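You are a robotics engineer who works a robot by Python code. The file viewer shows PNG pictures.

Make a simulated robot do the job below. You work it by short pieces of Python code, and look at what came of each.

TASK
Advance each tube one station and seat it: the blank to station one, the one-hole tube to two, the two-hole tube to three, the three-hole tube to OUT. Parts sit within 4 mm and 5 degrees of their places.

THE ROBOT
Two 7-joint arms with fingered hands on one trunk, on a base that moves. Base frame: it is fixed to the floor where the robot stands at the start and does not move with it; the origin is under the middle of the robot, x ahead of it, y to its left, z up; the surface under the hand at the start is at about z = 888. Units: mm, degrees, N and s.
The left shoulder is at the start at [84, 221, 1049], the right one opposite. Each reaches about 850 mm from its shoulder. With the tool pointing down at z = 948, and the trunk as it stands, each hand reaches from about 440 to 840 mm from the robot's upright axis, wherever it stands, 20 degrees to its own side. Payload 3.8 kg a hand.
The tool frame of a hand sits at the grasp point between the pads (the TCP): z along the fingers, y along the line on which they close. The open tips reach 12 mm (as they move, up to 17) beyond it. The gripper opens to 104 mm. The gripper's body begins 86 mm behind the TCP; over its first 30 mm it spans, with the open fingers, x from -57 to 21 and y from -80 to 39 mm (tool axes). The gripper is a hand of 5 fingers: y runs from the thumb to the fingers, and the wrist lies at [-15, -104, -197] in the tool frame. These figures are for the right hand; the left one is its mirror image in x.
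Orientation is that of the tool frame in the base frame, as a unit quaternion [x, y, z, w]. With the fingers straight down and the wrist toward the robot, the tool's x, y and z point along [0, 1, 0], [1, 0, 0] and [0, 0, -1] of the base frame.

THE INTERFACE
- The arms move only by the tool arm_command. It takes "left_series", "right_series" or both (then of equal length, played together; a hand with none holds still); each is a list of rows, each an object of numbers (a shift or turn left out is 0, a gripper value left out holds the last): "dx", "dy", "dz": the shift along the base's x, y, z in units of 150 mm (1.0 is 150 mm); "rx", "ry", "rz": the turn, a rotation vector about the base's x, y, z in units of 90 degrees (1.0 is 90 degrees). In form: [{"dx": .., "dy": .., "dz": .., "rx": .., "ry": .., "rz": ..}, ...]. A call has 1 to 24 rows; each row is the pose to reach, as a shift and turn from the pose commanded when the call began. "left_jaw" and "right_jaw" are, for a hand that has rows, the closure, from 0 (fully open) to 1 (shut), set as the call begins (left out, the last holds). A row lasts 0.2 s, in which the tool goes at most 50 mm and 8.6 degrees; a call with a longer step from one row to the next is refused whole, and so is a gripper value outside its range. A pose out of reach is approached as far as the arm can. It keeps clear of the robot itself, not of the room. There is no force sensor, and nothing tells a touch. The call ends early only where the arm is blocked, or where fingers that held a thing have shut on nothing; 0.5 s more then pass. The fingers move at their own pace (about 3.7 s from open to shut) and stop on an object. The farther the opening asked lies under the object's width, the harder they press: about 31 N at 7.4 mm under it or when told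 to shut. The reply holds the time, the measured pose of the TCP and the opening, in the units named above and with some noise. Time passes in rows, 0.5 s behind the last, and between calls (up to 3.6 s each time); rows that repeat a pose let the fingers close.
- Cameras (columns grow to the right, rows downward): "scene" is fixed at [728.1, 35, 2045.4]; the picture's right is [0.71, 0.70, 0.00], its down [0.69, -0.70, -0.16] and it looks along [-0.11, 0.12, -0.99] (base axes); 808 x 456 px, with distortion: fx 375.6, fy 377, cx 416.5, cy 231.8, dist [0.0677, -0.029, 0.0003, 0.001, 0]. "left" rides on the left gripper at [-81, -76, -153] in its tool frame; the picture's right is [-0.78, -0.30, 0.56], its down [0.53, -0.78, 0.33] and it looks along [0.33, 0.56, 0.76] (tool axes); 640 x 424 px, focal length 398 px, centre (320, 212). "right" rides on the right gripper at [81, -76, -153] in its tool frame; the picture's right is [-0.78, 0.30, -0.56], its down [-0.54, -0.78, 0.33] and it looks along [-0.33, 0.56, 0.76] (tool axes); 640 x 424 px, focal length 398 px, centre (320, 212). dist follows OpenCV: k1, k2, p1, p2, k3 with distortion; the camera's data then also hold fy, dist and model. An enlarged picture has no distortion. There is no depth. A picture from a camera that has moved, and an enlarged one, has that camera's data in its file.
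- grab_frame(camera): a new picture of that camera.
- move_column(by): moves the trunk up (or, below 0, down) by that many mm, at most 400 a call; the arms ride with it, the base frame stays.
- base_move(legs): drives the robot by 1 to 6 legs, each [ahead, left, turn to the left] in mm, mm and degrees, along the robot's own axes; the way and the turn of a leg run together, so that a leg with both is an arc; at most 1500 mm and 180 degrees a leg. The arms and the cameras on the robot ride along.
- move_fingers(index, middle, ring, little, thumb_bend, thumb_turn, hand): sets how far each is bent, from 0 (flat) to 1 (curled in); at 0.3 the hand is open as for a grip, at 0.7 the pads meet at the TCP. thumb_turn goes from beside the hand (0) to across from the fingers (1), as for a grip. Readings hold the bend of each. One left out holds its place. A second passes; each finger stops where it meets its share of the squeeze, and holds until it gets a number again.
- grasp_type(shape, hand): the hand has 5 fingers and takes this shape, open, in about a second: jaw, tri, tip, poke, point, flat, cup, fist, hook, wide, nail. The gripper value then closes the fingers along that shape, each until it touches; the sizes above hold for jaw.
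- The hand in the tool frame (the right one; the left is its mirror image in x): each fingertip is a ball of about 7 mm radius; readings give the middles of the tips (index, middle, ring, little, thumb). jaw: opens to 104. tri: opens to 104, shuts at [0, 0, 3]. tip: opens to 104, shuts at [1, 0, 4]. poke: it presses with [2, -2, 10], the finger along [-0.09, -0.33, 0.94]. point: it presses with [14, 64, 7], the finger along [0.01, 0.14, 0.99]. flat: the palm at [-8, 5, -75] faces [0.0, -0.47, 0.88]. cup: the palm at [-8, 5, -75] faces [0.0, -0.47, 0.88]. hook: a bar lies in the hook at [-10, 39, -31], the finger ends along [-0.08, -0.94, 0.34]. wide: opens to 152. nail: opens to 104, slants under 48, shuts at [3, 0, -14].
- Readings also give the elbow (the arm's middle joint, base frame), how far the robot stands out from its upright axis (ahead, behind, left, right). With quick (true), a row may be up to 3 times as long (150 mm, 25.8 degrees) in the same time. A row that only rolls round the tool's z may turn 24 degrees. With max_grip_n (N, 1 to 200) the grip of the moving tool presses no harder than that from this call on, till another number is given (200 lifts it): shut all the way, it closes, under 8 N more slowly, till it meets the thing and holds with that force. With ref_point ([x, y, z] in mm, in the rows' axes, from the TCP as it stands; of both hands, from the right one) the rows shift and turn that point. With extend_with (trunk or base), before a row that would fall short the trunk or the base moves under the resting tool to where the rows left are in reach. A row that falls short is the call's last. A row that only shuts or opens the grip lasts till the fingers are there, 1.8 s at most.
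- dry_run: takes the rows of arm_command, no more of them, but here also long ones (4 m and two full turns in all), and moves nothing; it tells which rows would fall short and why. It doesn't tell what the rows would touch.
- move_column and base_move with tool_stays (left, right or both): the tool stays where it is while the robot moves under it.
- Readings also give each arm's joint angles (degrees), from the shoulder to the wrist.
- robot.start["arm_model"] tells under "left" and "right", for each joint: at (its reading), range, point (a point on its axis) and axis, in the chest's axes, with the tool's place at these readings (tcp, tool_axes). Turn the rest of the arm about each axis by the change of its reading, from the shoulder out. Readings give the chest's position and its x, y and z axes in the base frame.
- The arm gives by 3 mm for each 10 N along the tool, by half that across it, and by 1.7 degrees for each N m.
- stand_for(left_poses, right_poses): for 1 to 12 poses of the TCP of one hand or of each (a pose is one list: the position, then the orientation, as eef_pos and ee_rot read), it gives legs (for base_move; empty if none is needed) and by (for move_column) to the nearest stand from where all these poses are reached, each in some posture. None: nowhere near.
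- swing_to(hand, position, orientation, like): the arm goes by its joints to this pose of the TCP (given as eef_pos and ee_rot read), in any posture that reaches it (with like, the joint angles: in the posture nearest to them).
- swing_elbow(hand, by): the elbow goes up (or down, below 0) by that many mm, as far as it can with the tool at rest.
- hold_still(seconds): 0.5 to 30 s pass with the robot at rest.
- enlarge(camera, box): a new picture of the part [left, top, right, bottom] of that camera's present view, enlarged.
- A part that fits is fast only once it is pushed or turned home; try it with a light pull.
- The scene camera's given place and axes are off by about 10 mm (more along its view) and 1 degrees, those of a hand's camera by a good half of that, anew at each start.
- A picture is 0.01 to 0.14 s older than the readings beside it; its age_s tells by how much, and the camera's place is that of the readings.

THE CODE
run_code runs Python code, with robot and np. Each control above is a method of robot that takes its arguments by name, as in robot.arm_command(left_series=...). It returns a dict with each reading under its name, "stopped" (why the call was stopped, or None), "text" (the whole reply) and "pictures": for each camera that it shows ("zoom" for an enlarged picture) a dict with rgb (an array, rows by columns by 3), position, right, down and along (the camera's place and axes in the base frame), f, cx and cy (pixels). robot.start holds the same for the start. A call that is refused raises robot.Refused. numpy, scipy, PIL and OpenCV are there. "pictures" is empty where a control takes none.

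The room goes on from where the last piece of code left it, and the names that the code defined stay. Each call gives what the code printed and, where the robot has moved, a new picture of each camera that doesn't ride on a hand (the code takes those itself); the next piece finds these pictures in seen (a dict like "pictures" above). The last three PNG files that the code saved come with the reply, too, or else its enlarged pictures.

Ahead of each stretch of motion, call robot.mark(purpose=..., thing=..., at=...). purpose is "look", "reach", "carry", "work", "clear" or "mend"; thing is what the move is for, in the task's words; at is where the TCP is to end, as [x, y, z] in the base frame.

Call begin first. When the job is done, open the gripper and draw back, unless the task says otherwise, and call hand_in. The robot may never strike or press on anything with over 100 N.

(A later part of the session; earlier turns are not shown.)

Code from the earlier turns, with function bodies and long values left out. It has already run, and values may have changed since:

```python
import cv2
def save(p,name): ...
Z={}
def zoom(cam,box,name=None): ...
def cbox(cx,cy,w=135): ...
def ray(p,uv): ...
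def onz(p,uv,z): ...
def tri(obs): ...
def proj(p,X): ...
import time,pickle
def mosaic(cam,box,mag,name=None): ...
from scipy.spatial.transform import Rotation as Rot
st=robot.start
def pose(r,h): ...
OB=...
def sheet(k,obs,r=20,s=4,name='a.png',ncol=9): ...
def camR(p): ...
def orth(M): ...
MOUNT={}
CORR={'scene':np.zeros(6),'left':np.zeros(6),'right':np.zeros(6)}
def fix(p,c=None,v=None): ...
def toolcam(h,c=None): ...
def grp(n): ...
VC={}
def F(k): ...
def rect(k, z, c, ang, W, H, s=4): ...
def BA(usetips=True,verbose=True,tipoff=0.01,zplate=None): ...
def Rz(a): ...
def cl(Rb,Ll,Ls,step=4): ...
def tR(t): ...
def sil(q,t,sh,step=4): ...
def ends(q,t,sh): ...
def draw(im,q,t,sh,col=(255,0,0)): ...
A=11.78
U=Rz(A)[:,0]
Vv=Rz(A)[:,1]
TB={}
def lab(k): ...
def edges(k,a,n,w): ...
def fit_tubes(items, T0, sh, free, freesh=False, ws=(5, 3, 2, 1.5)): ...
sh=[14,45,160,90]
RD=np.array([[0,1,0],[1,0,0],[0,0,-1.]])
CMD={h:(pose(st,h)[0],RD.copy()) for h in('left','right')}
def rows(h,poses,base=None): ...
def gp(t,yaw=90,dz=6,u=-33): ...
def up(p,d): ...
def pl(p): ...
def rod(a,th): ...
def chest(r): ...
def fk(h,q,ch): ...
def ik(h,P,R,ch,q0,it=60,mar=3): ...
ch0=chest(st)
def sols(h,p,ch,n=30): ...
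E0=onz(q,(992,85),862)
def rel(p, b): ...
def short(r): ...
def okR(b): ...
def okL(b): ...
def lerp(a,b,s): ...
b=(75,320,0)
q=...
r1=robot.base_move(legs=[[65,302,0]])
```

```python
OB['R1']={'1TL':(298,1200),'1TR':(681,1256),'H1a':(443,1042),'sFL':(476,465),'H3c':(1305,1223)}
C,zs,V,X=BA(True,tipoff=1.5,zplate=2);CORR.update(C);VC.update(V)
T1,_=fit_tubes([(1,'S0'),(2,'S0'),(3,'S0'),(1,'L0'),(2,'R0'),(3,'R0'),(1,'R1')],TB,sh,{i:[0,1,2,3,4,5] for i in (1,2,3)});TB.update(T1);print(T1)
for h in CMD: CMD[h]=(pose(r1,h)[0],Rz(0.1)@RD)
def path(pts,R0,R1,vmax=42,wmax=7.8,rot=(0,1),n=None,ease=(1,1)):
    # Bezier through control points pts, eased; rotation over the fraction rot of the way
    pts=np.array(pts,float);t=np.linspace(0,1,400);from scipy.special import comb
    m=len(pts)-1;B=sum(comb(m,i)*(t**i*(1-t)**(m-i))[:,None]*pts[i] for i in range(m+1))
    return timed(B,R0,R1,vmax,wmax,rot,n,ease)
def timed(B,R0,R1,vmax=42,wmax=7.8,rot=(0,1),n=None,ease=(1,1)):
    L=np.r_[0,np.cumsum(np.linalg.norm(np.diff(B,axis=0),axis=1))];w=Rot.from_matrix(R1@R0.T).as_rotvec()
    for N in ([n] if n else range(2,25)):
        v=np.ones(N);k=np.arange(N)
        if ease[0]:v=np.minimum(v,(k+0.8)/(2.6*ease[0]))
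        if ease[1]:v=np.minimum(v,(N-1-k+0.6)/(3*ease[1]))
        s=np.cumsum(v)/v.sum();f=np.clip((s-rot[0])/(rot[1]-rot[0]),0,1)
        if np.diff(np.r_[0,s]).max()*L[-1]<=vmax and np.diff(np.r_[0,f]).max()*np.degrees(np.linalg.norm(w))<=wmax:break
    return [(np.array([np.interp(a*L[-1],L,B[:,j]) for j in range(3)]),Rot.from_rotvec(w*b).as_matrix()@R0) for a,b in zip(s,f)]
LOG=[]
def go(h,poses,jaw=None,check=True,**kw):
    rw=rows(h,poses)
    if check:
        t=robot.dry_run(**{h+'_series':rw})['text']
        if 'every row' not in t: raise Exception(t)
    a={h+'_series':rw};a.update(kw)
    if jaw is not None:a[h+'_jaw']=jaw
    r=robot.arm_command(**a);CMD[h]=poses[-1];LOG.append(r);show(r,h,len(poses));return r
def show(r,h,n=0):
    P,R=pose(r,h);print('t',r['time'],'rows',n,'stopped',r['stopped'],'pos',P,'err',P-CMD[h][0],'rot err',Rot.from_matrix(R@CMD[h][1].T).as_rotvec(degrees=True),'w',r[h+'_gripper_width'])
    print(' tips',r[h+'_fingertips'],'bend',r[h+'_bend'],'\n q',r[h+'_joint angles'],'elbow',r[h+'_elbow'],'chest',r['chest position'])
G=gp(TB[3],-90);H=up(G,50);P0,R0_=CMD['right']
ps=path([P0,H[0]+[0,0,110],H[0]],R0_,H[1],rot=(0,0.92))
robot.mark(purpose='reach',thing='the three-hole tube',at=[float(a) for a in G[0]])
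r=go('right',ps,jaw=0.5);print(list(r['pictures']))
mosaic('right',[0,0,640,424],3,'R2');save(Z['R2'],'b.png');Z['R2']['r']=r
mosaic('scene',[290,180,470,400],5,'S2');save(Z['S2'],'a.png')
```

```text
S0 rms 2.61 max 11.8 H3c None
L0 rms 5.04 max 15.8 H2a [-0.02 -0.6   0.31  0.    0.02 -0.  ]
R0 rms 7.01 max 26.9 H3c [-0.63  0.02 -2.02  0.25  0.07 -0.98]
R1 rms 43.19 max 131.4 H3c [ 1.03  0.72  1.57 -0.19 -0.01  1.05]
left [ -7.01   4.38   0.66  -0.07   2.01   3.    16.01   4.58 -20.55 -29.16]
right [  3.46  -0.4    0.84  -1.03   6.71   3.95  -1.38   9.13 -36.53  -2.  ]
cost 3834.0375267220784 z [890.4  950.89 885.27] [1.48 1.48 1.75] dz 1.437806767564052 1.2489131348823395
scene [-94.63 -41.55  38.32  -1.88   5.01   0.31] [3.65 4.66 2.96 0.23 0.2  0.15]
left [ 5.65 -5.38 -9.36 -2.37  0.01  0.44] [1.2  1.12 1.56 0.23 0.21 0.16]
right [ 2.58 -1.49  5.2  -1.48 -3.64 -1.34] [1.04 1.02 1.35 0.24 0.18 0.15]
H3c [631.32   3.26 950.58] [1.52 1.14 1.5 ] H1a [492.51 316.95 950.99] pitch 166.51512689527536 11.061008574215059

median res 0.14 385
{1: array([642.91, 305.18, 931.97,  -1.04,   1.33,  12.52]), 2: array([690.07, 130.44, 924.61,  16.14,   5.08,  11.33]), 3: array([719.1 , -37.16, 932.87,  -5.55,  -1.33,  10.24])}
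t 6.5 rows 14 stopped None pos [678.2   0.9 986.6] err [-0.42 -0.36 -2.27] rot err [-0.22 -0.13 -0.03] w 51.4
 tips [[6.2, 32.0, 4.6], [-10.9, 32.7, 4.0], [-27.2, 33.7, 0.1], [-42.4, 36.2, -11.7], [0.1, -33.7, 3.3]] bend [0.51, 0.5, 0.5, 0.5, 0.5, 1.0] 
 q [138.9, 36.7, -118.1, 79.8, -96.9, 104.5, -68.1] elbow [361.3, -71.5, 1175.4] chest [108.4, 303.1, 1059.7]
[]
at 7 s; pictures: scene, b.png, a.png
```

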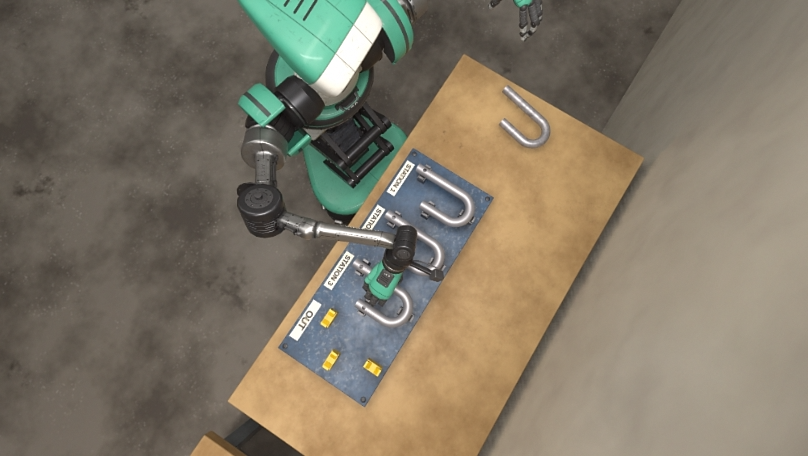

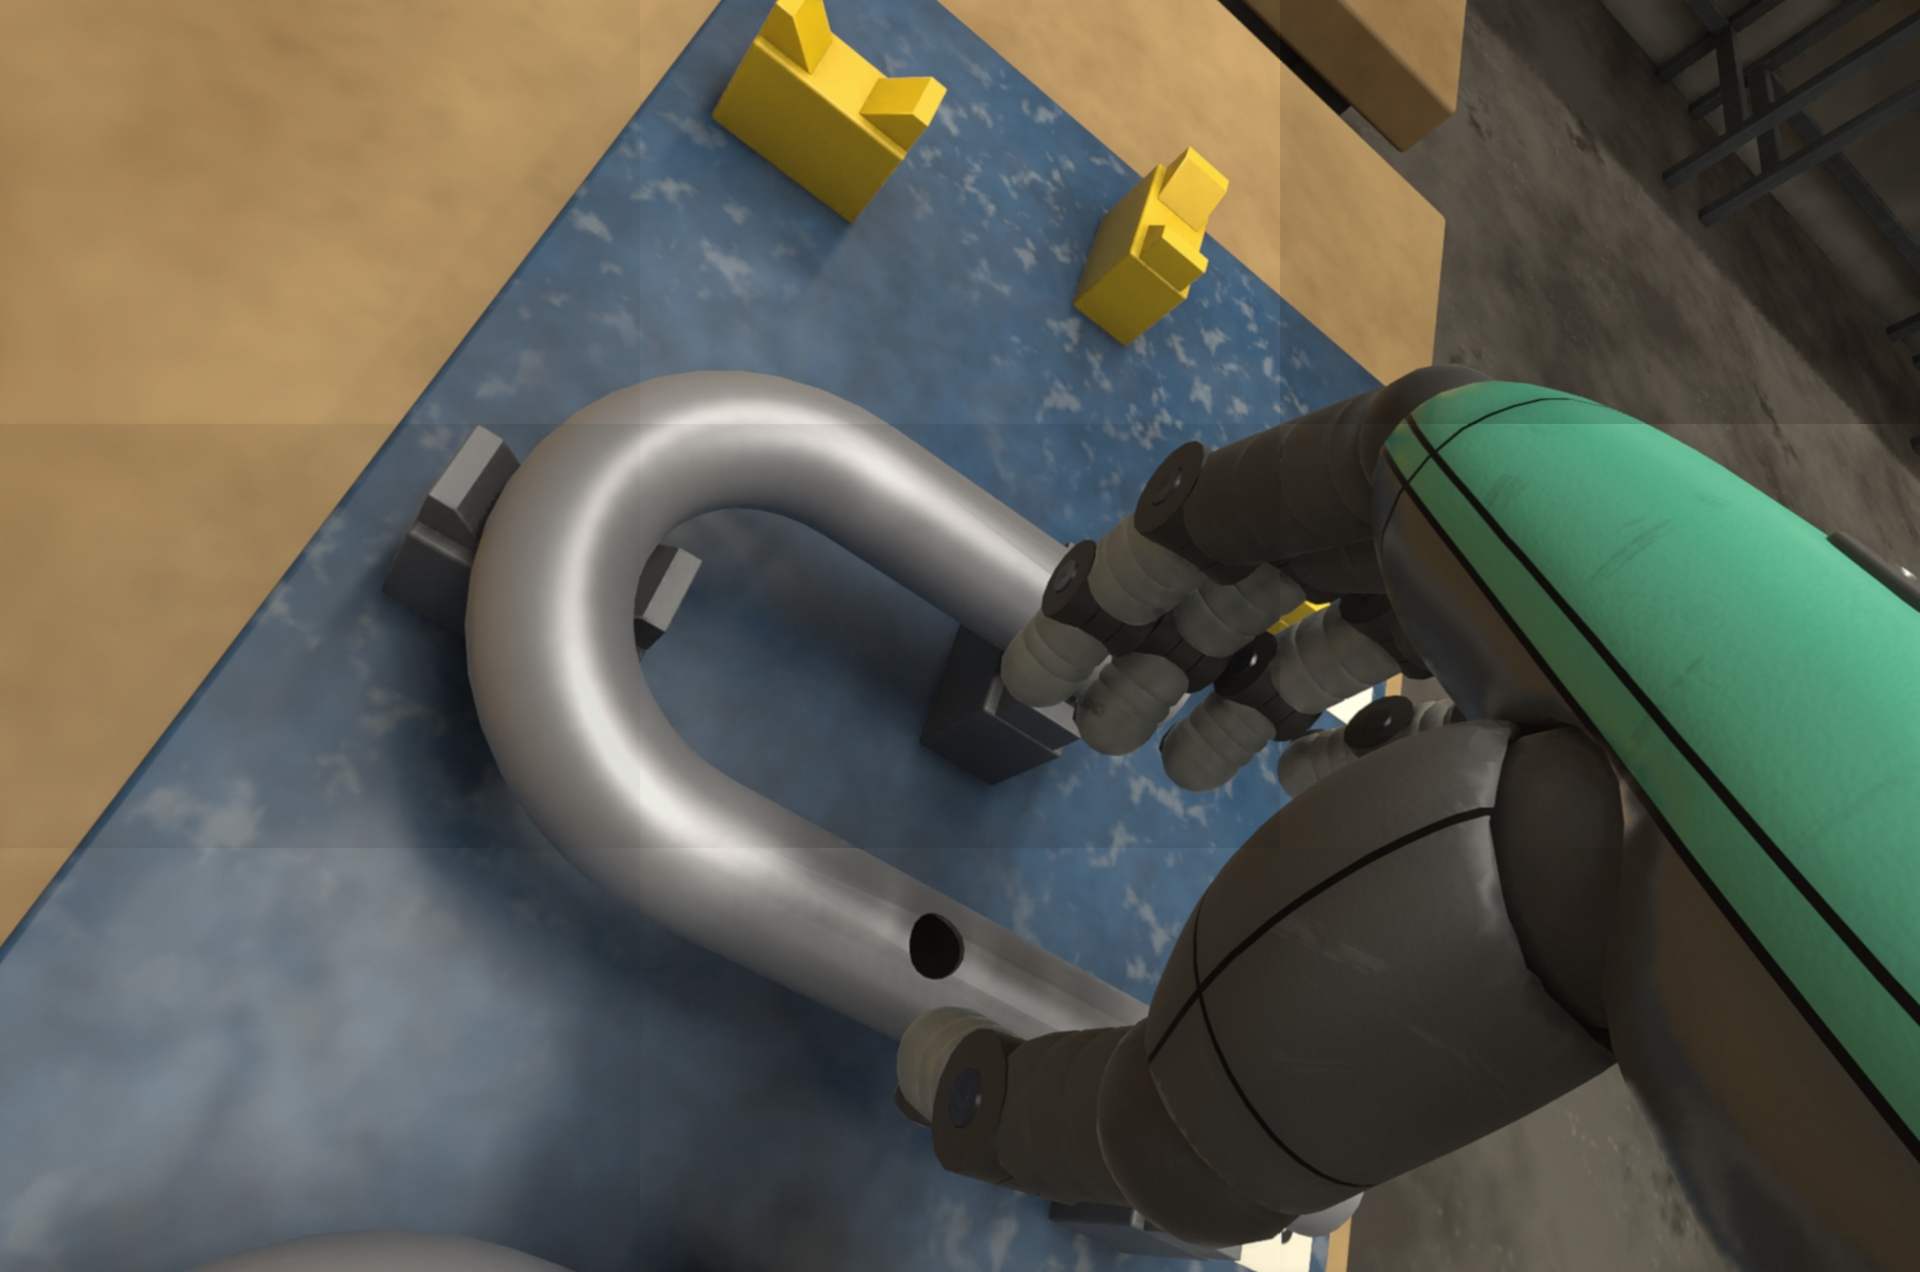

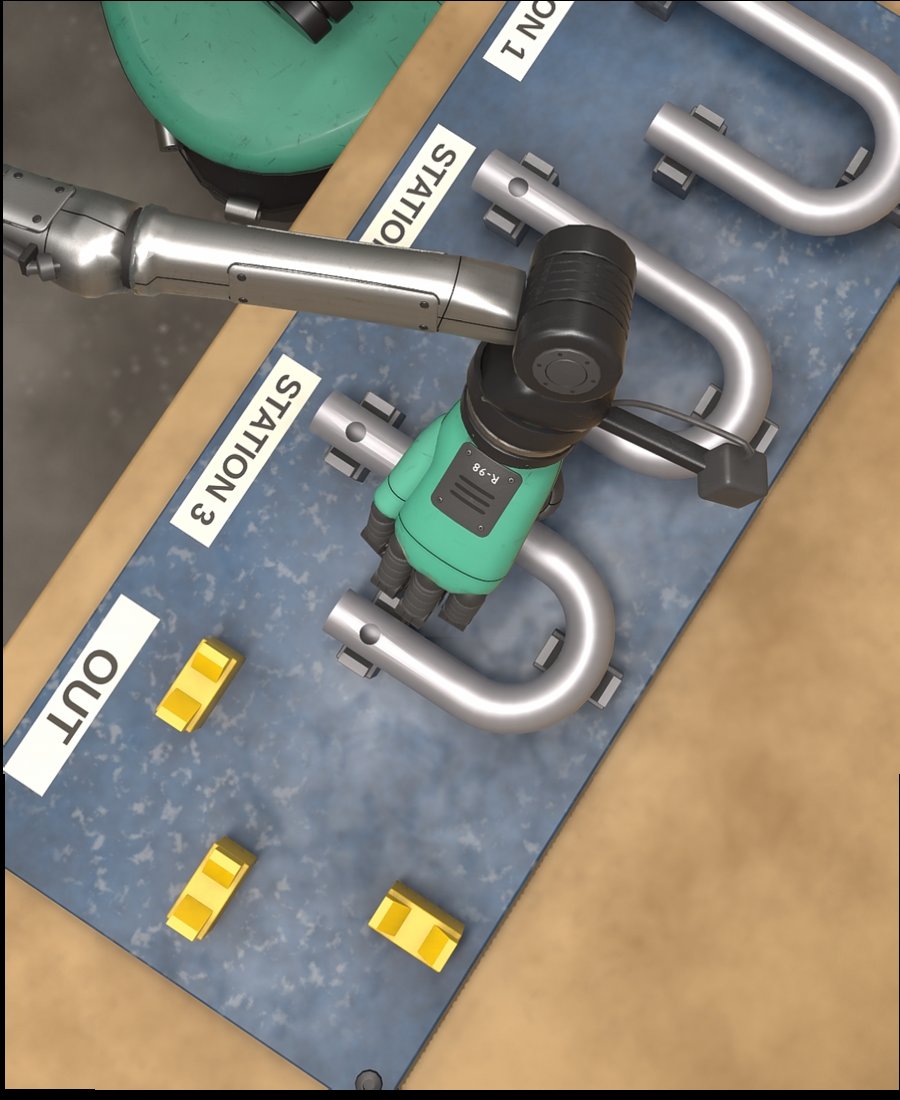

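```python
del OB['R1']['H3c']
OB['R2']={'H3c':(936,946)}
tp=Z['R2']['r']['right_fingertips']
XT=[('right',tp[0],(1041,667),3),('right',tp[1],(1116,715),3),('right',tp[2],(1202,751),3),('right',tp[4],(947,1057),4)]
C,zs,V,X=BA(True,tipoff=1.5,zplate=2);CORR.update(C);VC.update(V)
def texmatch(k,step=28,half=12,srch=5,s=3,minc=0.7,maxn=14):
    c=(640,40);W,Hh=700,300;a=A
    I0=rect('S0',zs[0]-0.3,c,a,W,Hh,s).astype(np.float32);I1=rect(k,zs[0]-0.3,c,a,W,Hh,s).astype(np.float32)
    def prep(I):
        m=(I[...,2]>I[...,0]*1.0+0.5)&(I.sum(2)>60);g=np.log(I[...,0]+10)-0.5*np.log(I[...,2]+10);g=cv2.GaussianBlur(g,(0,0),1.5)-cv2.GaussianBlur(g,(0,0),10);return g,m
    g0,m0=prep(I0);g1,m1=prep(I1);h=half*s;S=srch*s;out=[]
    w3=lambda i,j:np.array([c[0],c[1],zs[0]-0.3])+(Hh*s/2-i)/s*Rz(a)[:,0]+(W*s/2-j)/s*Rz(a)[:,1]
    for i in range(h+S,Hh*s-h-S,step*s//2):
        for j in range(h+S,W*s-h-S,step*s//2):
            if m0[i-h-S:i+h+S,j-h-S:j+h+S].mean()<.97 or m1[i-h-S:i+h+S,j-h-S:j+h+S].mean()<.9:continue
            t=g0[i-h:i+h+1,j-h:j+h+1]
            if t.std()<0.02:continue
            M=cv2.matchTemplate(g1[i-h-S:i+h+S+1,j-h-S:j+h+S+1],t,cv2.TM_CCOEFF_NORMED);y,x=np.unravel_index(M.argmax(),M.shape)
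            if M.max()<minc or not(0<y<2*S and 0<x<2*S):continue
            dy=.5*(M[y-1,x]-M[y+1,x])/(M[y-1,x]-2*M[y,x]+M[y+1,x]);dx=.5*(M[y,x-1]-M[y,x+1])/(M[y,x-1]-2*M[y,x]+M[y,x+1])
            out.append((M.max(),w3(i,j),w3(i+y-S+dy,j+x-S+dx)))
    out.sort(key=lambda o:-o[0]);sel=[]
    for o in out:
        if all(np.linalg.norm(o[1]-p[1])>40 for p in sel):sel.append(o)
    sel=sel[:maxn];print(k,len(out),len(sel),np.array([o[2]-o[1] for o in sel])[:,:2].ravel().round(1) if sel else '')
    return sel
def addtex(k,**kw):
    for kk in (k,'S0'):
        for n in [n for n in OB.get(kk,{}) if n.startswith('1t'+k+'_')]:del OB[kk][n]
    for i,o in enumerate(texmatch(k,**kw)):
        n='1t%s_%d'%(k,i);OB['S0'][n]=tuple(proj(F('S0'),o[1])[0]);OB.setdefault(k,{})[n]=tuple(proj(F(k),o[2])[0])
for k in ('R0','R1','R2','L0'):addtex(k,maxn=10)
t=time.time();C,zs,V,X=BA(True,tipoff=1.5,zplate=2);CORR.update(C);VC.update(V);print(time.time()-t)
for i in (1,2,3): TB[i]=np.r_[X['H%da'%i]+U*137-Vv*45-[0,0,13.5],0,0,A]
T1,s2=fit_tubes([(1,'S0'),(2,'S0'),(3,'S0'),(1,'L0'),(2,'R0'),(3,'R0'),(1,'R1'),(3,'R2')],TB,sh,{i:[0,1,2,5] for i in (1,2,3)},True,ws=(3,2,1.5));TB.update(T1);print(T1,s2)
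print(fit_tubes([(3,'R2')],TB,sh,{3:[0,1,2,5]},ws=(3,2,1.5)))
print(gp(TB[3],-90)[0])
```

```text
S0 rms 0.23 max 0.6 2BL None
L0 rms 0.46 max 1.0 H2a [-0.02  0.09  0.01  0.    0.    0.01]
R0 rms 0.56 max 1.1 H2b [ 0.15  0.34 -0.02  0.02 -0.02  0.01]
R1 rms 0.35 max 0.6 1TR [-0.33 -0.09 -0.08 -0.    0.03 -0.03]
R2 rms 0.79 max 1.1 H3c [ 0.18 -0.34  0.08 -0.02 -0.01  0.01]
left [-1.65 -0.71  2.27 -2.46 -0.9   1.94  6.43  0.83 -5.71  4.67]
right [ 2.28  0.81 -1.65 -1.61  2.83  0.62 -5.91  0.46  7.83 -1.42]
xt right [-3.03  1.41]
xt right [-0.23 -0.  ]
xt right [-2.46 -0.15]
xt right [6.25 2.26]
cost 19.396435869953642 z [888.27 945.8  890.75] [1.35 1.36 1.57] dz -0.6614041594008528 1.1975442433347128
scene [ 3.9   2.75 17.14 -0.31  0.62  0.02] [4.14 4.4  2.36 0.22 0.22 0.13]
left [ 2.13  2.7  -0.27 -0.2   0.22 -0.28] [1.1  1.03 1.51 0.22 0.19 0.15]
right [-7.13  1.75  1.73 -0.29 -0.85  0.28] [0.95 0.85 1.19 0.19 0.16 0.14]
H3c [664.08   4.35 945.78] [0.72 0.76 1.38] H1a [506.21 318.89 945.83] pitch 170.49276435959206 11.775044068235186

R0 67 10 [ 0.3  0.2  0.2  0.1  0.2  0.1  0.3  0.1  0.3  0.1  0.2  0.5  0.4  0.3  0.4  0.3  0.3 -0.1  0.4  0.3]
R1 18 6 [ 0.6  0.   0.7  0.4  0.3  0.1  0.5 -0.2  0.7  0.1  0.3 -0.3]
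R2 39 8 [-0.6  0.2 -0.1  0.3 -0.4  0.4 -0.5  0.2  0.4  0.5 -0.4  0.3 -0.4  0.3 -0.3  0.3]
L0 3 2 [ 1.1  0.1  0.6 -0.3]
S0 rms 0.18 max 0.6 sNL None
L0 rms 0.4 max 1.0 H2a [ 0.02  0.1   0.03  0.   -0.    0.01]
R0 rms 0.44 max 1.1 H3a [ 0.25  0.48 -0.06  0.02 -0.02  0.01]
R1 rms 0.21 max 0.5 1TR [-0.47 -0.04 -0.03 -0.01  0.05 -0.06]
R2 rms 0.18 max 0.4 1tR2_4 [ 0.18 -0.53  0.05 -0.04 -0.02  0.05]
left [-1.42 -0.64  2.35 -2.43 -0.96  1.93  6.26  0.77 -5.19  5.76]
right [ 2.43  0.8  -1.49 -1.52  3.01  0.81 -5.59  0.73  7.48 -0.66]
xt right [-2.96  1.45]
xt right [-0.13  0.15]
xt right [-2.32  0.1 ]
xt right [6.07 2.7 ]
cost 22.767629434267963 z [888.51 945.84 890.79] [1.29 1.3  1.41] dz -0.5595579534767864 1.1871005505690297
scene [ 3.54  5.46 18.05 -0.17  0.64 -0.02] [3.34 3.4  2.03 0.16 0.17 0.11]
left [ 1.87  2.57 -0.03 -0.23  0.29 -0.33] [1.01 0.83 1.41 0.16 0.15 0.12]
right [-7.28  1.88  2.03 -0.27 -0.82  0.24] [0.77 0.62 1.1  0.1  0.09 0.1 ]
H3c [664.23   4.26 945.85] [0.56 0.63 1.31] H1a [506.13 318.7  945.86] pitch 170.34954925550235 11.828640383311063

0.46092915534973145
median res 0.19 1416
{1: array([647.58, 302.23, 932.85,   0.  ,   0.  ,  11.82]), 2: array([682.75, 135.86, 932.55,   0.  ,   0.  ,  11.83]), 3: array([717.79, -30.79, 932.72,   0.  ,   0.  ,  11.8 ])} [np.float64(14.02916526487499), np.float64(45.045470525824804), 160, 90]
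median res 0.08 133
({3: array([717.82, -30.19, 933.53,   0.  ,   0.  ,  11.83])}, [14, 45, 160, 90])
[676.28   6.51 938.72]
at 7 s; pictures: none, as the robot has not moved
```

```python
A=11.82;U=Rz(A)[:,0];Vv=Rz(A)[:,1]
c2=np.mean([TB[i][:3] for i in (1,2,3)],0);pitch=170.25
ST={i:np.r_[c2-Vv*pitch*(i-2),0,0,A] for i in (1,2,3,4)};print(ST)
def tcp_from_pic(k):
    p=fix(Z[k],np.zeros(6),VC.get(k));t,Rm=MOUNT[p['cam']];R=camR(p)@Rm.T;return p['position']-R@t,R
Pp,Rp=tcp_from_pic('R2');print(Pp,Rot.from_matrix(Rp@CMD['right'][1].T).as_rotvec(degrees=True))
Pe=0.45*Pp+0.4*pose(r,'right')[0]+0.15*CMD['right'][0];CMD['right']=(Pe,Rot.from_rotvec([-0.15,-0.1,0],degrees=True).as_matrix()@CMD['right'][1])
G=gp(ST[3],-90,dz=1,u=-30)
assert np.linalg.norm((G[0]-Pe)[:2])<9
ps=path([Pe,G[0]+[0,0,35],G[0]+[0,0,25],G[0]],CMD['right'][1],G[1],vmax=20,rot=(0,.5))
r=go('right',ps)
mosaic('right',[0,0,640,424],3,'R3');save(cv2.resize(Z['R3']['rgb'],None,fx=.5,fy=.5,interpolation=cv2.INTER_AREA),'a.png');Z['R3']['r']=r
def inhand(k,t0,free=[0,1,2,3,4,5],ws=(6,4,3,2,1.5)):
    T,_=fit_tubes([(9,k)],{9:t0},sh,{9:free},ws=ws);t=T[9];P,R=tcp_from_pic(k)
    Rr=R.T@tR(t);pr=R.T@(t[:3]-P);print('tube',t,'| long-leg grip pt in tool',pr+Rr@[-30,45,0]);return t,(pr,Rr)
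t,ih=inhand('R3',ST[3],[0,1,2,5])
g=ih[0]+ih[1]@[-30,45,0]
if abs(g[1])<3 and abs(g[2]-1)<3:
    r=go('right',[G],jaw=1.0,check=False)
    mosaic('right',[0,0,640,424],3,'R4');Z['R4']['r']=r;t,ih=inhand('R4',ST[3]);save(draw(Z['R4']['rgb'].copy(),F('R4'),t,sh),'b.png')
```

```text
{1: array([647.83, 302.41, 932.71,   0.  ,   0.  ,  11.82]), 2: array([682.7 , 135.77, 932.71,   0.  ,   0.  ,  11.82]), 3: array([717.58, -30.87, 932.71,   0.  ,   0.  ,  11.82]), 4: array([ 752.45, -197.51,  932.71,    0.  ,    0.  ,   11.82])}
[676.39   1.17 987.18] [-0.17  0.06 -0.07]
t 7.9 rows 5 stopped None pos [678.    4.8 934.8] err [-1.   -2.23  1.09] rot err [ 0.19  0.37 -0.23] w 51.4
 tips [[6.2, 32.0, 4.6], [-10.9, 32.7, 4.0], [-27.2, 33.7, 0.1], [-42.4, 36.2, -11.7], [0.1, -33.7, 3.3]] bend [0.51, 0.5, 0.5, 0.5, 0.5, 1.0] 
 q [134.5, 37.9, -119.1, 83.3, -98.9, 100.3, -64.7] elbow [368.4, -76.6, 1157.1] chest [108.4, 303.2, 1059.7]
median res 0.07 137
tube [716.9  -30.12 932.7    0.     0.    11.78] | long-leg grip pt in tool [ 1.72 -0.46  1.03]
t 10.1 rows 1 stopped None pos [678.1   4.8 934.8] err [-0.9  -2.23  1.09] rot err [0.19 0.37 0.11] w 19.5
 tips [[5.3, 17.0, 4.5], [-11.1, 17.7, 4.3], [-26.9, 17.9, -0.8], [-43.4, 14.3, -11.8], [0.3, -19.2, 2.2]] bend [0.62, 0.62, 0.62, 0.66, 0.6, 1.0] 
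 q [134.5, 37.9, -119.1, 83.4, -98.9, 100.2, -64.9] elbow [368.4, -76.6, 1157.1] chest [108.5, 303.1, 1059.7]
median res 0.02 126
tube [717.84 -29.85 932.32   0.19   0.22  11.49] | long-leg grip pt in tool [ 1.96 -1.27  0.6 ]
at 10 s; pictures: scene, a.png, b.png
```

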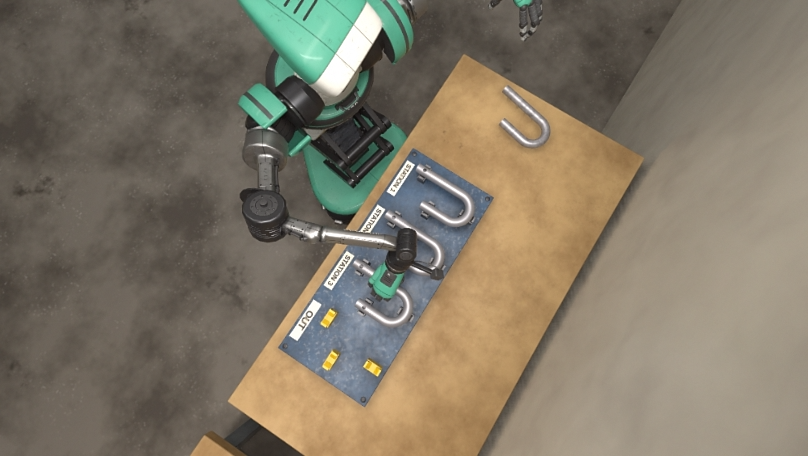

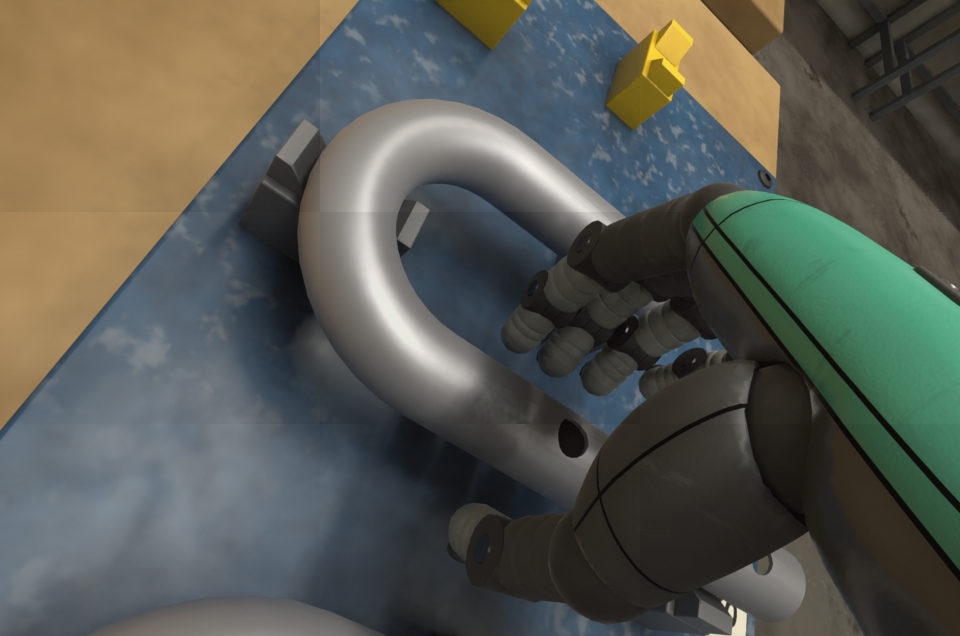

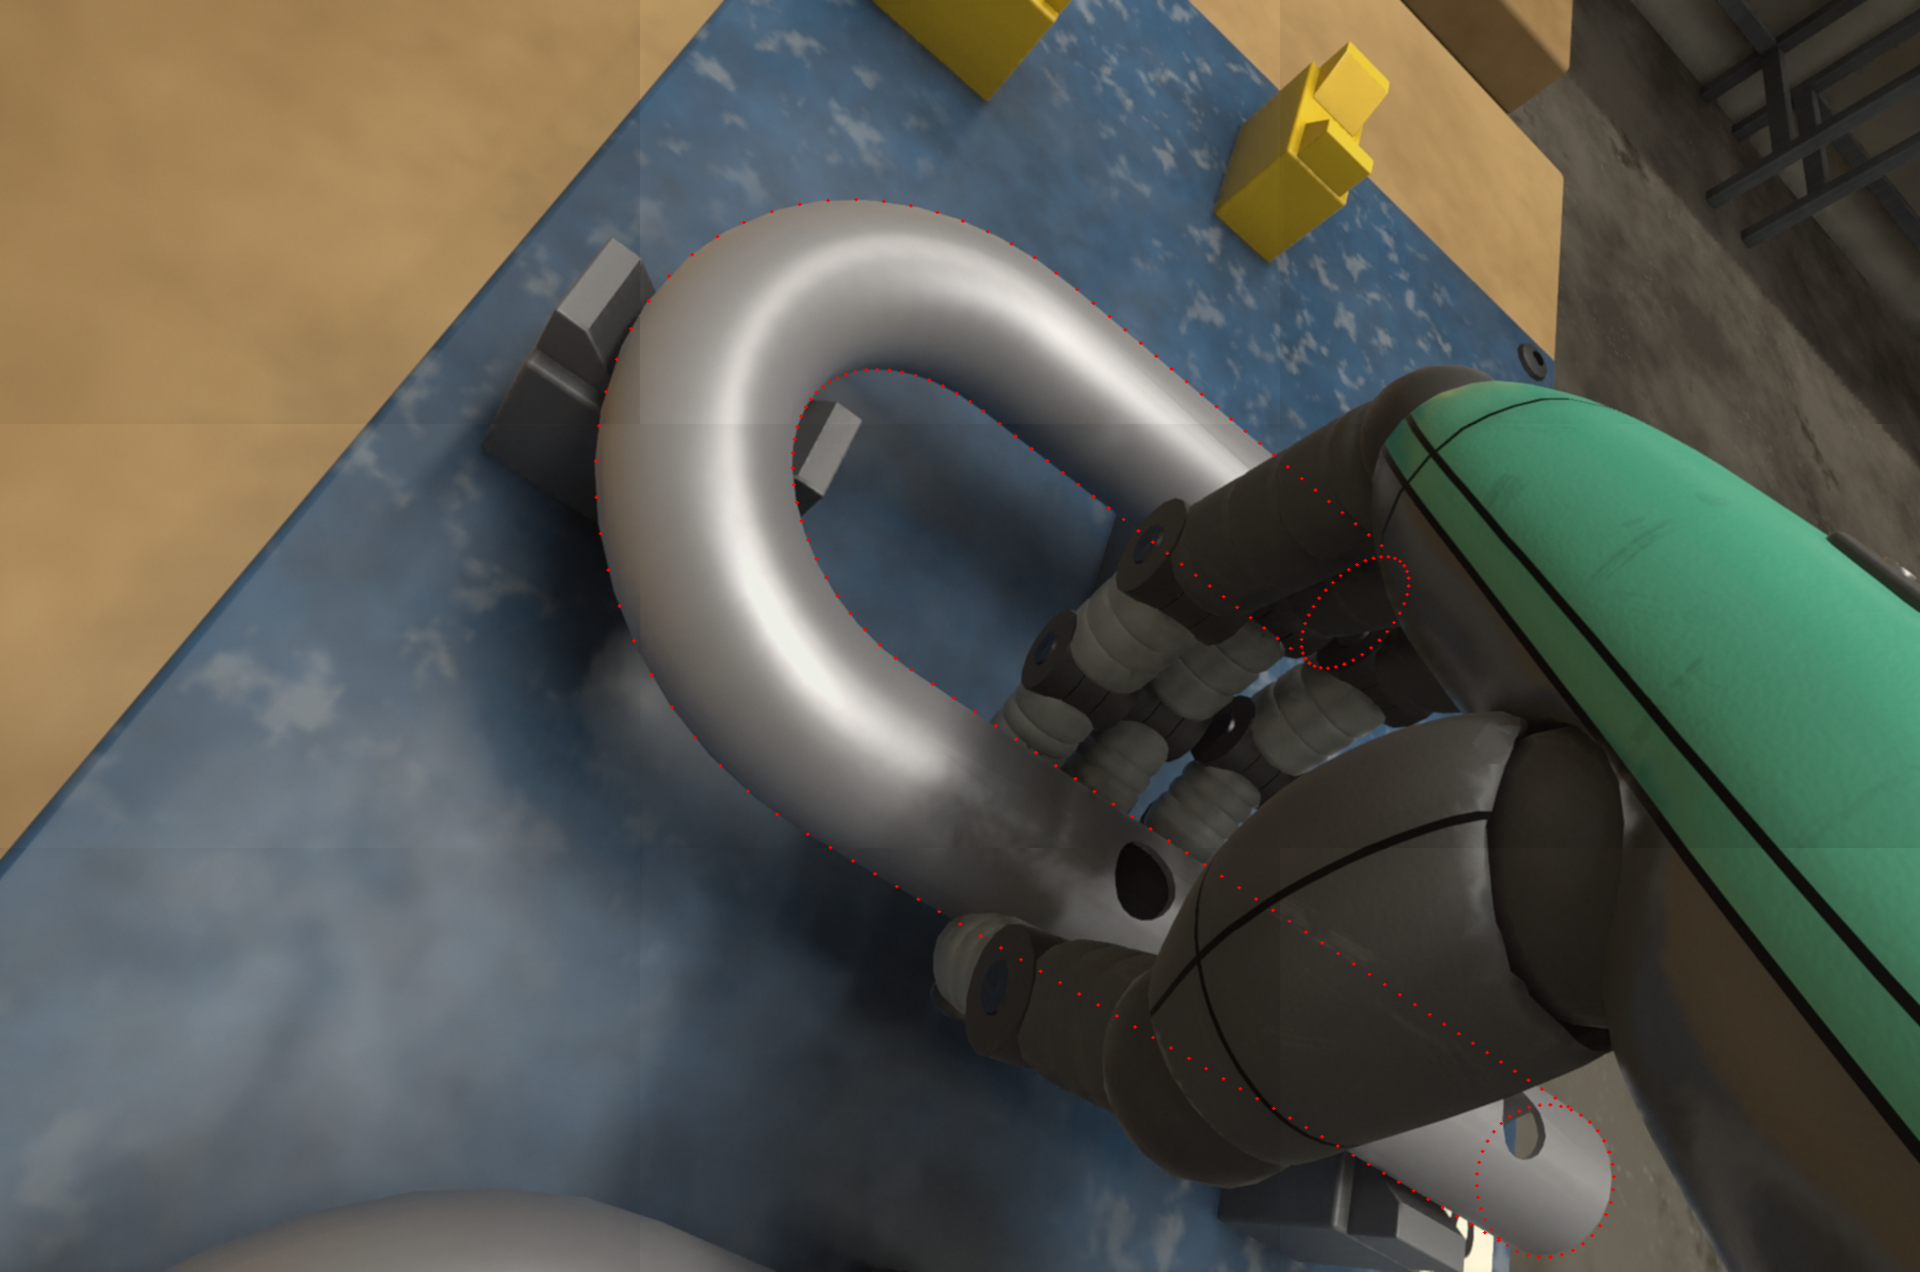

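```python
IH0=ih
step=-Vv*pitch
robot.mark(purpose='carry',thing='the three-hole tube',at=[float(a) for a in G[0]+step])
P0=CMD['right'][0]
ps=path([P0,P0+[0,0,25],P0+[0,0,40]-Vv*4],G[1],G[1],vmax=16)
r=go('right',ps)
def look(h,k,ih,name='b.png',half=True,**kw):
    mosaic(h,[0,0,640,424],3,k);P,R=tcp_from_pic(k)
    t0=np.r_[P+R@ih[0],Rot.from_matrix(R@ih[1]).as_euler('xyz',degrees=True)]
    t,ih=inhand(k,t0,**kw);im=draw(Z[k]['rgb'].copy(),F(k),t,sh)
    save(cv2.resize(im,None,fx=.6,fy=.6,interpolation=cv2.INTER_AREA) if half else im,name);return t,ih
t,ih=look('right','R5',ih)
save(np.hstack([rect('S0',930,ST[i][:2]-50*U[:2],A,170,260,4) for i in (3,4)]),'a.png')
```

```text
t 11.4 rows 5 stopped None pos [678.6   2.8 974.3] err [-1.22 -0.31  0.59] rot err [ 0.33  0.15 -0.11] w 18.2
 tips [[7.1, 18.1, 3.7], [-12.1, 17.7, 3.6], [-27.8, 16.9, -0.1], [-43.4, 14.3, -11.8], [2.8, -17.9, 2.4]] bend [0.61, 0.61, 0.63, 0.67, 0.6, 1.0] 
 q [137.3, 37.4, -117.4, 80.7, -98.0, 103.2, -68.5] elbow [364.9, -75.3, 1169.2] chest [108.8, 303.0, 1059.6]
median res 0.05 126
tube [718.52 -36.17 969.31   3.99  -1.42   8.03] | long-leg grip pt in tool [ 3.24 -0.53  1.1 ]
at 11 s; pictures: scene, b.png, a.png
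```

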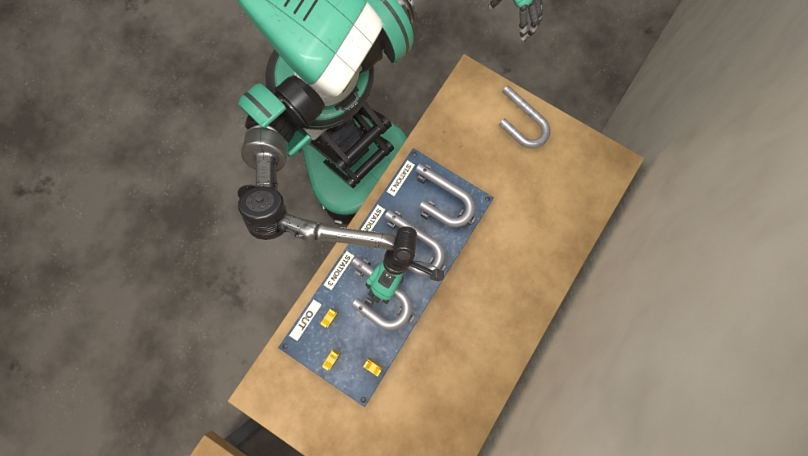

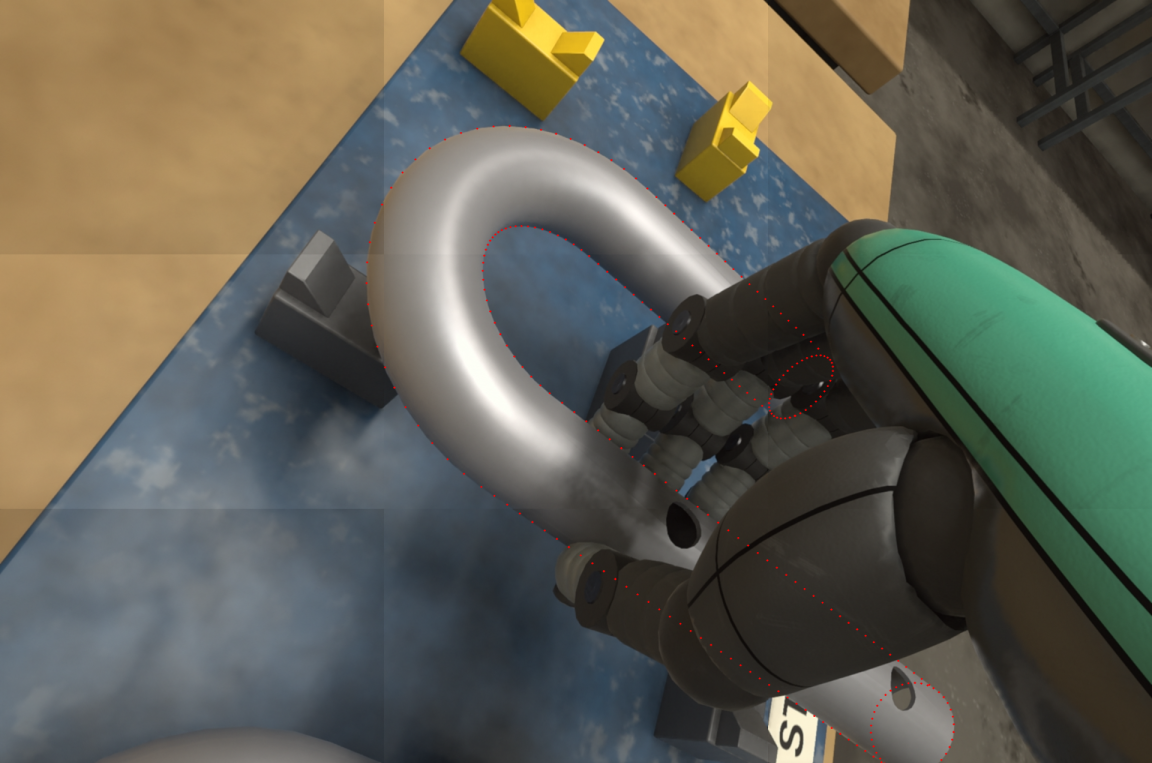

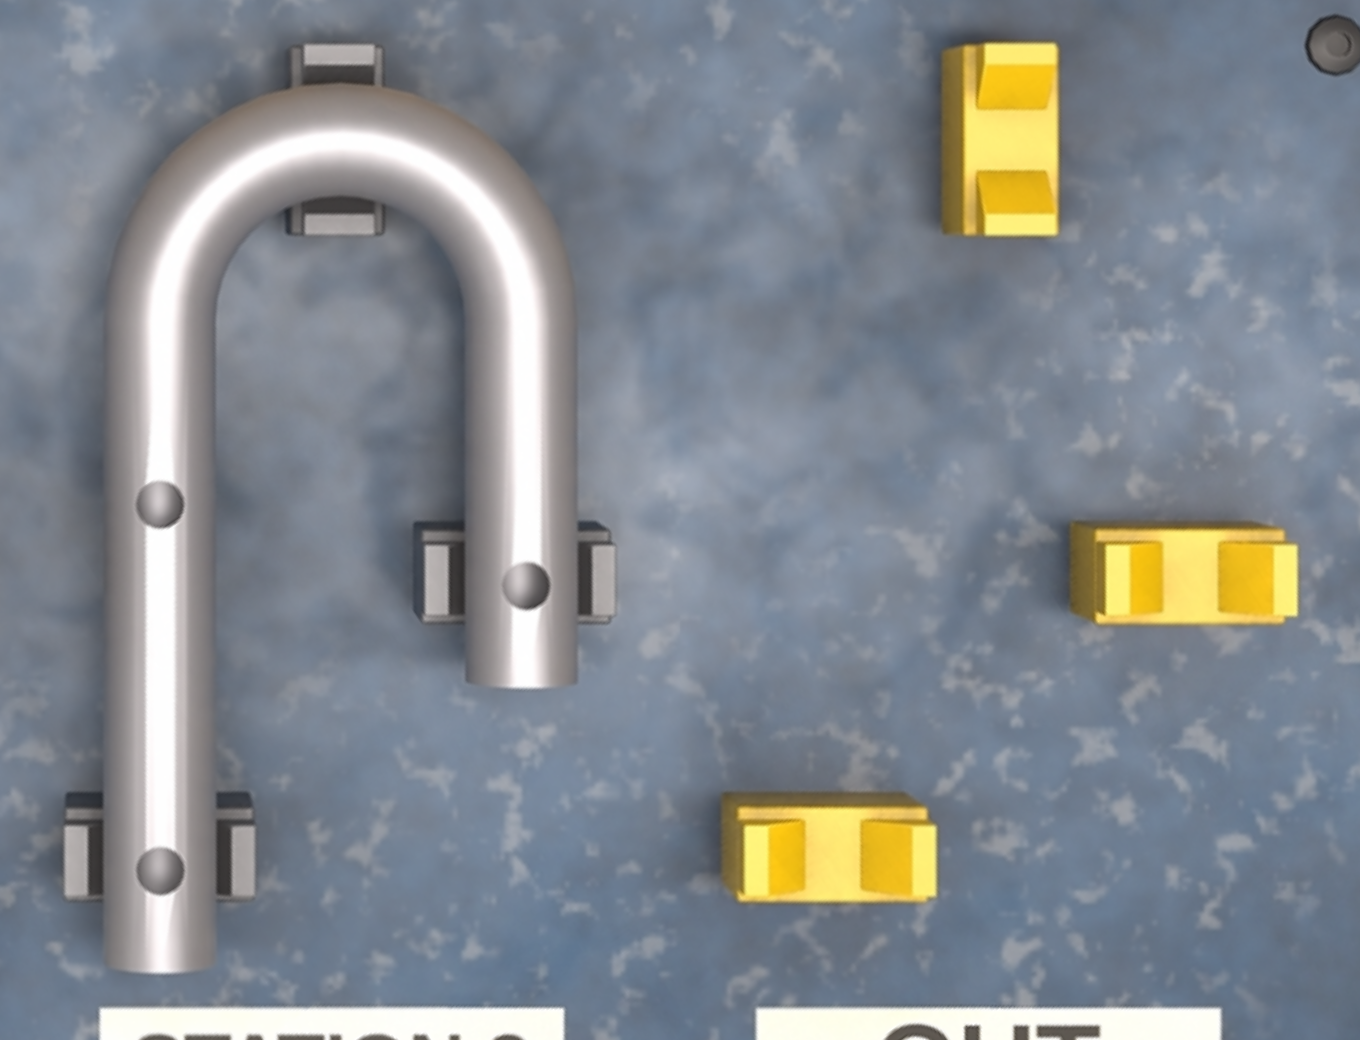

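```python
def target(h,t,goal,dz=0):
    # hand command that brings the tube from its measured pose t to goal
    P,R=CMD[h];D=tR(goal)@tR(t).T
    return goal[:3]+[0,0,dz]+D@(P-t[:3]),D@R
H=target('right',t,ST[4],22);P0,R0_=CMD['right']
ps=path([P0,P0+[0,0,18]-Vv*30,H[0]+[0,0,35]+Vv*15,H[0]],R0_,H[1],vmax=32)
r=go('right',ps)
t,ih=look('right','R6',ih)
mosaic('scene',[290,270,425,400],5,'S6');T,_=fit_tubes([(9,'S6'),(9,'R6')],{9:t},sh,{9:[0,1,2,3,4,5]},ws=(3,2,1.5));t2=T[9];print(t2,t2-ST[4])
save(draw(Z['S6']['rgb'].copy(),F('S6'),t2,sh),'a.png')
```

```text
t 13.5 rows 8 stopped None pos [ 712.5 -162.8  957.5] err [ 1.21 -2.2   0.68] rot err [ 0.41  0.06 -0.15] w 18.2
 tips [[7.8, 18.2, 4.4], [-12.1, 17.7, 3.6], [-26.8, 16.9, -1.0], [-43.4, 14.3, -11.8], [1.3, -17.6, 2.4]] bend [0.61, 0.62, 0.63, 0.67, 0.6, 1.0] 
 q [135.5, 45.6, -123.9, 66.8, -107.2, 89.6, -90.7] elbow [348.7, -108.7, 1146.7] chest [109.2, 304.2, 1058.2]
median res 0.14 120
tube [ 754.73 -198.03  954.7     0.02    0.71   11.23] | long-leg grip pt in tool [ 4.24 -1.33  0.54]
median res 0.17 219
[ 754.73 -198.61  954.02   -0.26    0.43   11.69] [ 2.28 -1.1  21.32 -0.26  0.43 -0.13]
at 14 s; pictures: scene, b.png, a.png
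```

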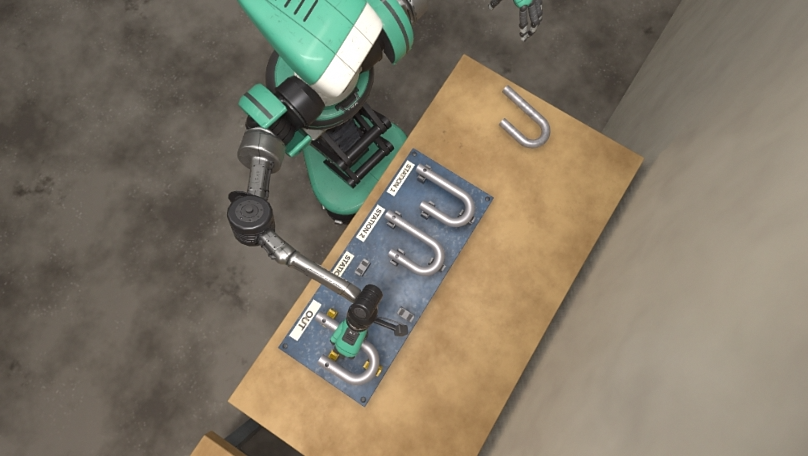

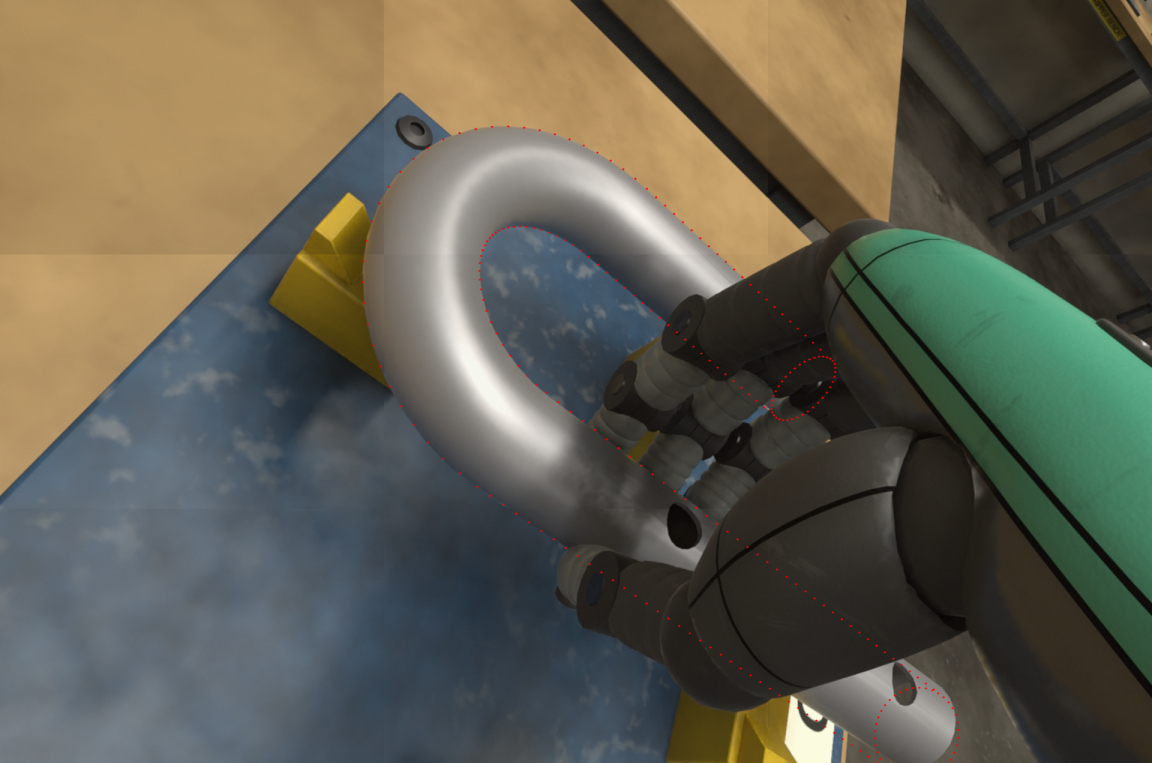

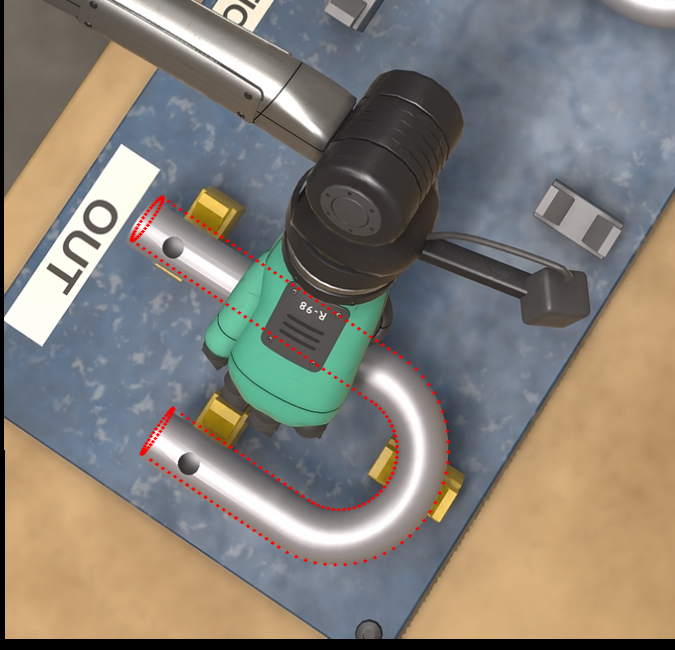

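```python
G=target('right',t2,ST[4],-0.8);P0,R0_=CMD['right']
ps=path([P0,G[0]+[0,0,16],G[0]+[0,0,10],G[0]],R0_,G[1],vmax=9,rot=(0,.5))
r=go('right',ps)
t,ih=look('right','R7',ih)
def both(k,kh,t,box,goal):
    mosaic('scene',box,5,k);T,_=fit_tubes([(9,k),(9,kh)],{9:t},sh,{9:[0,1,2,3,4,5]},ws=(3,2,1.5));t2=T[9];print('both',t2,'off',t2-goal)
    save(draw(Z[k]['rgb'].copy(),F(k),t2,sh),'a.png');return t2
t2=both('S7','R7',t,[280,270,442,400],ST[4])
```

```text
t 14.6 rows 4 stopped None pos [ 710.8 -160.   935.6] err [ 1.89 -0.38  0.95] rot err [-0.07  0.53 -0.17] w 18.4
 tips [[8.6, 16.2, 4.4], [-12.1, 17.7, 3.6], [-26.8, 16.9, -1.0], [-43.4, 14.3, -11.8], [0.0, -18.8, 1.9]] bend [0.62, 0.62, 0.62, 0.67, 0.6, 1.0] 
 q [134.1, 46.8, -124.3, 69.3, -108.1, 88.5, -88.2] elbow [346.1, -114.8, 1140.4] chest [109.3, 304.3, 1058.2]
median res 0.1 127
tube [ 752.72 -194.6   934.08    0.02    0.8    14.72] | long-leg grip pt in tool [ 2.32 -1.49  0.66]
median res 0.14 270
both [ 752.53 -194.84  933.91   -0.15    1.06   14.54] off [ 0.07  2.67  1.21 -0.15  1.06  2.72]
at 15 s; pictures: scene, b.png, a.png
```

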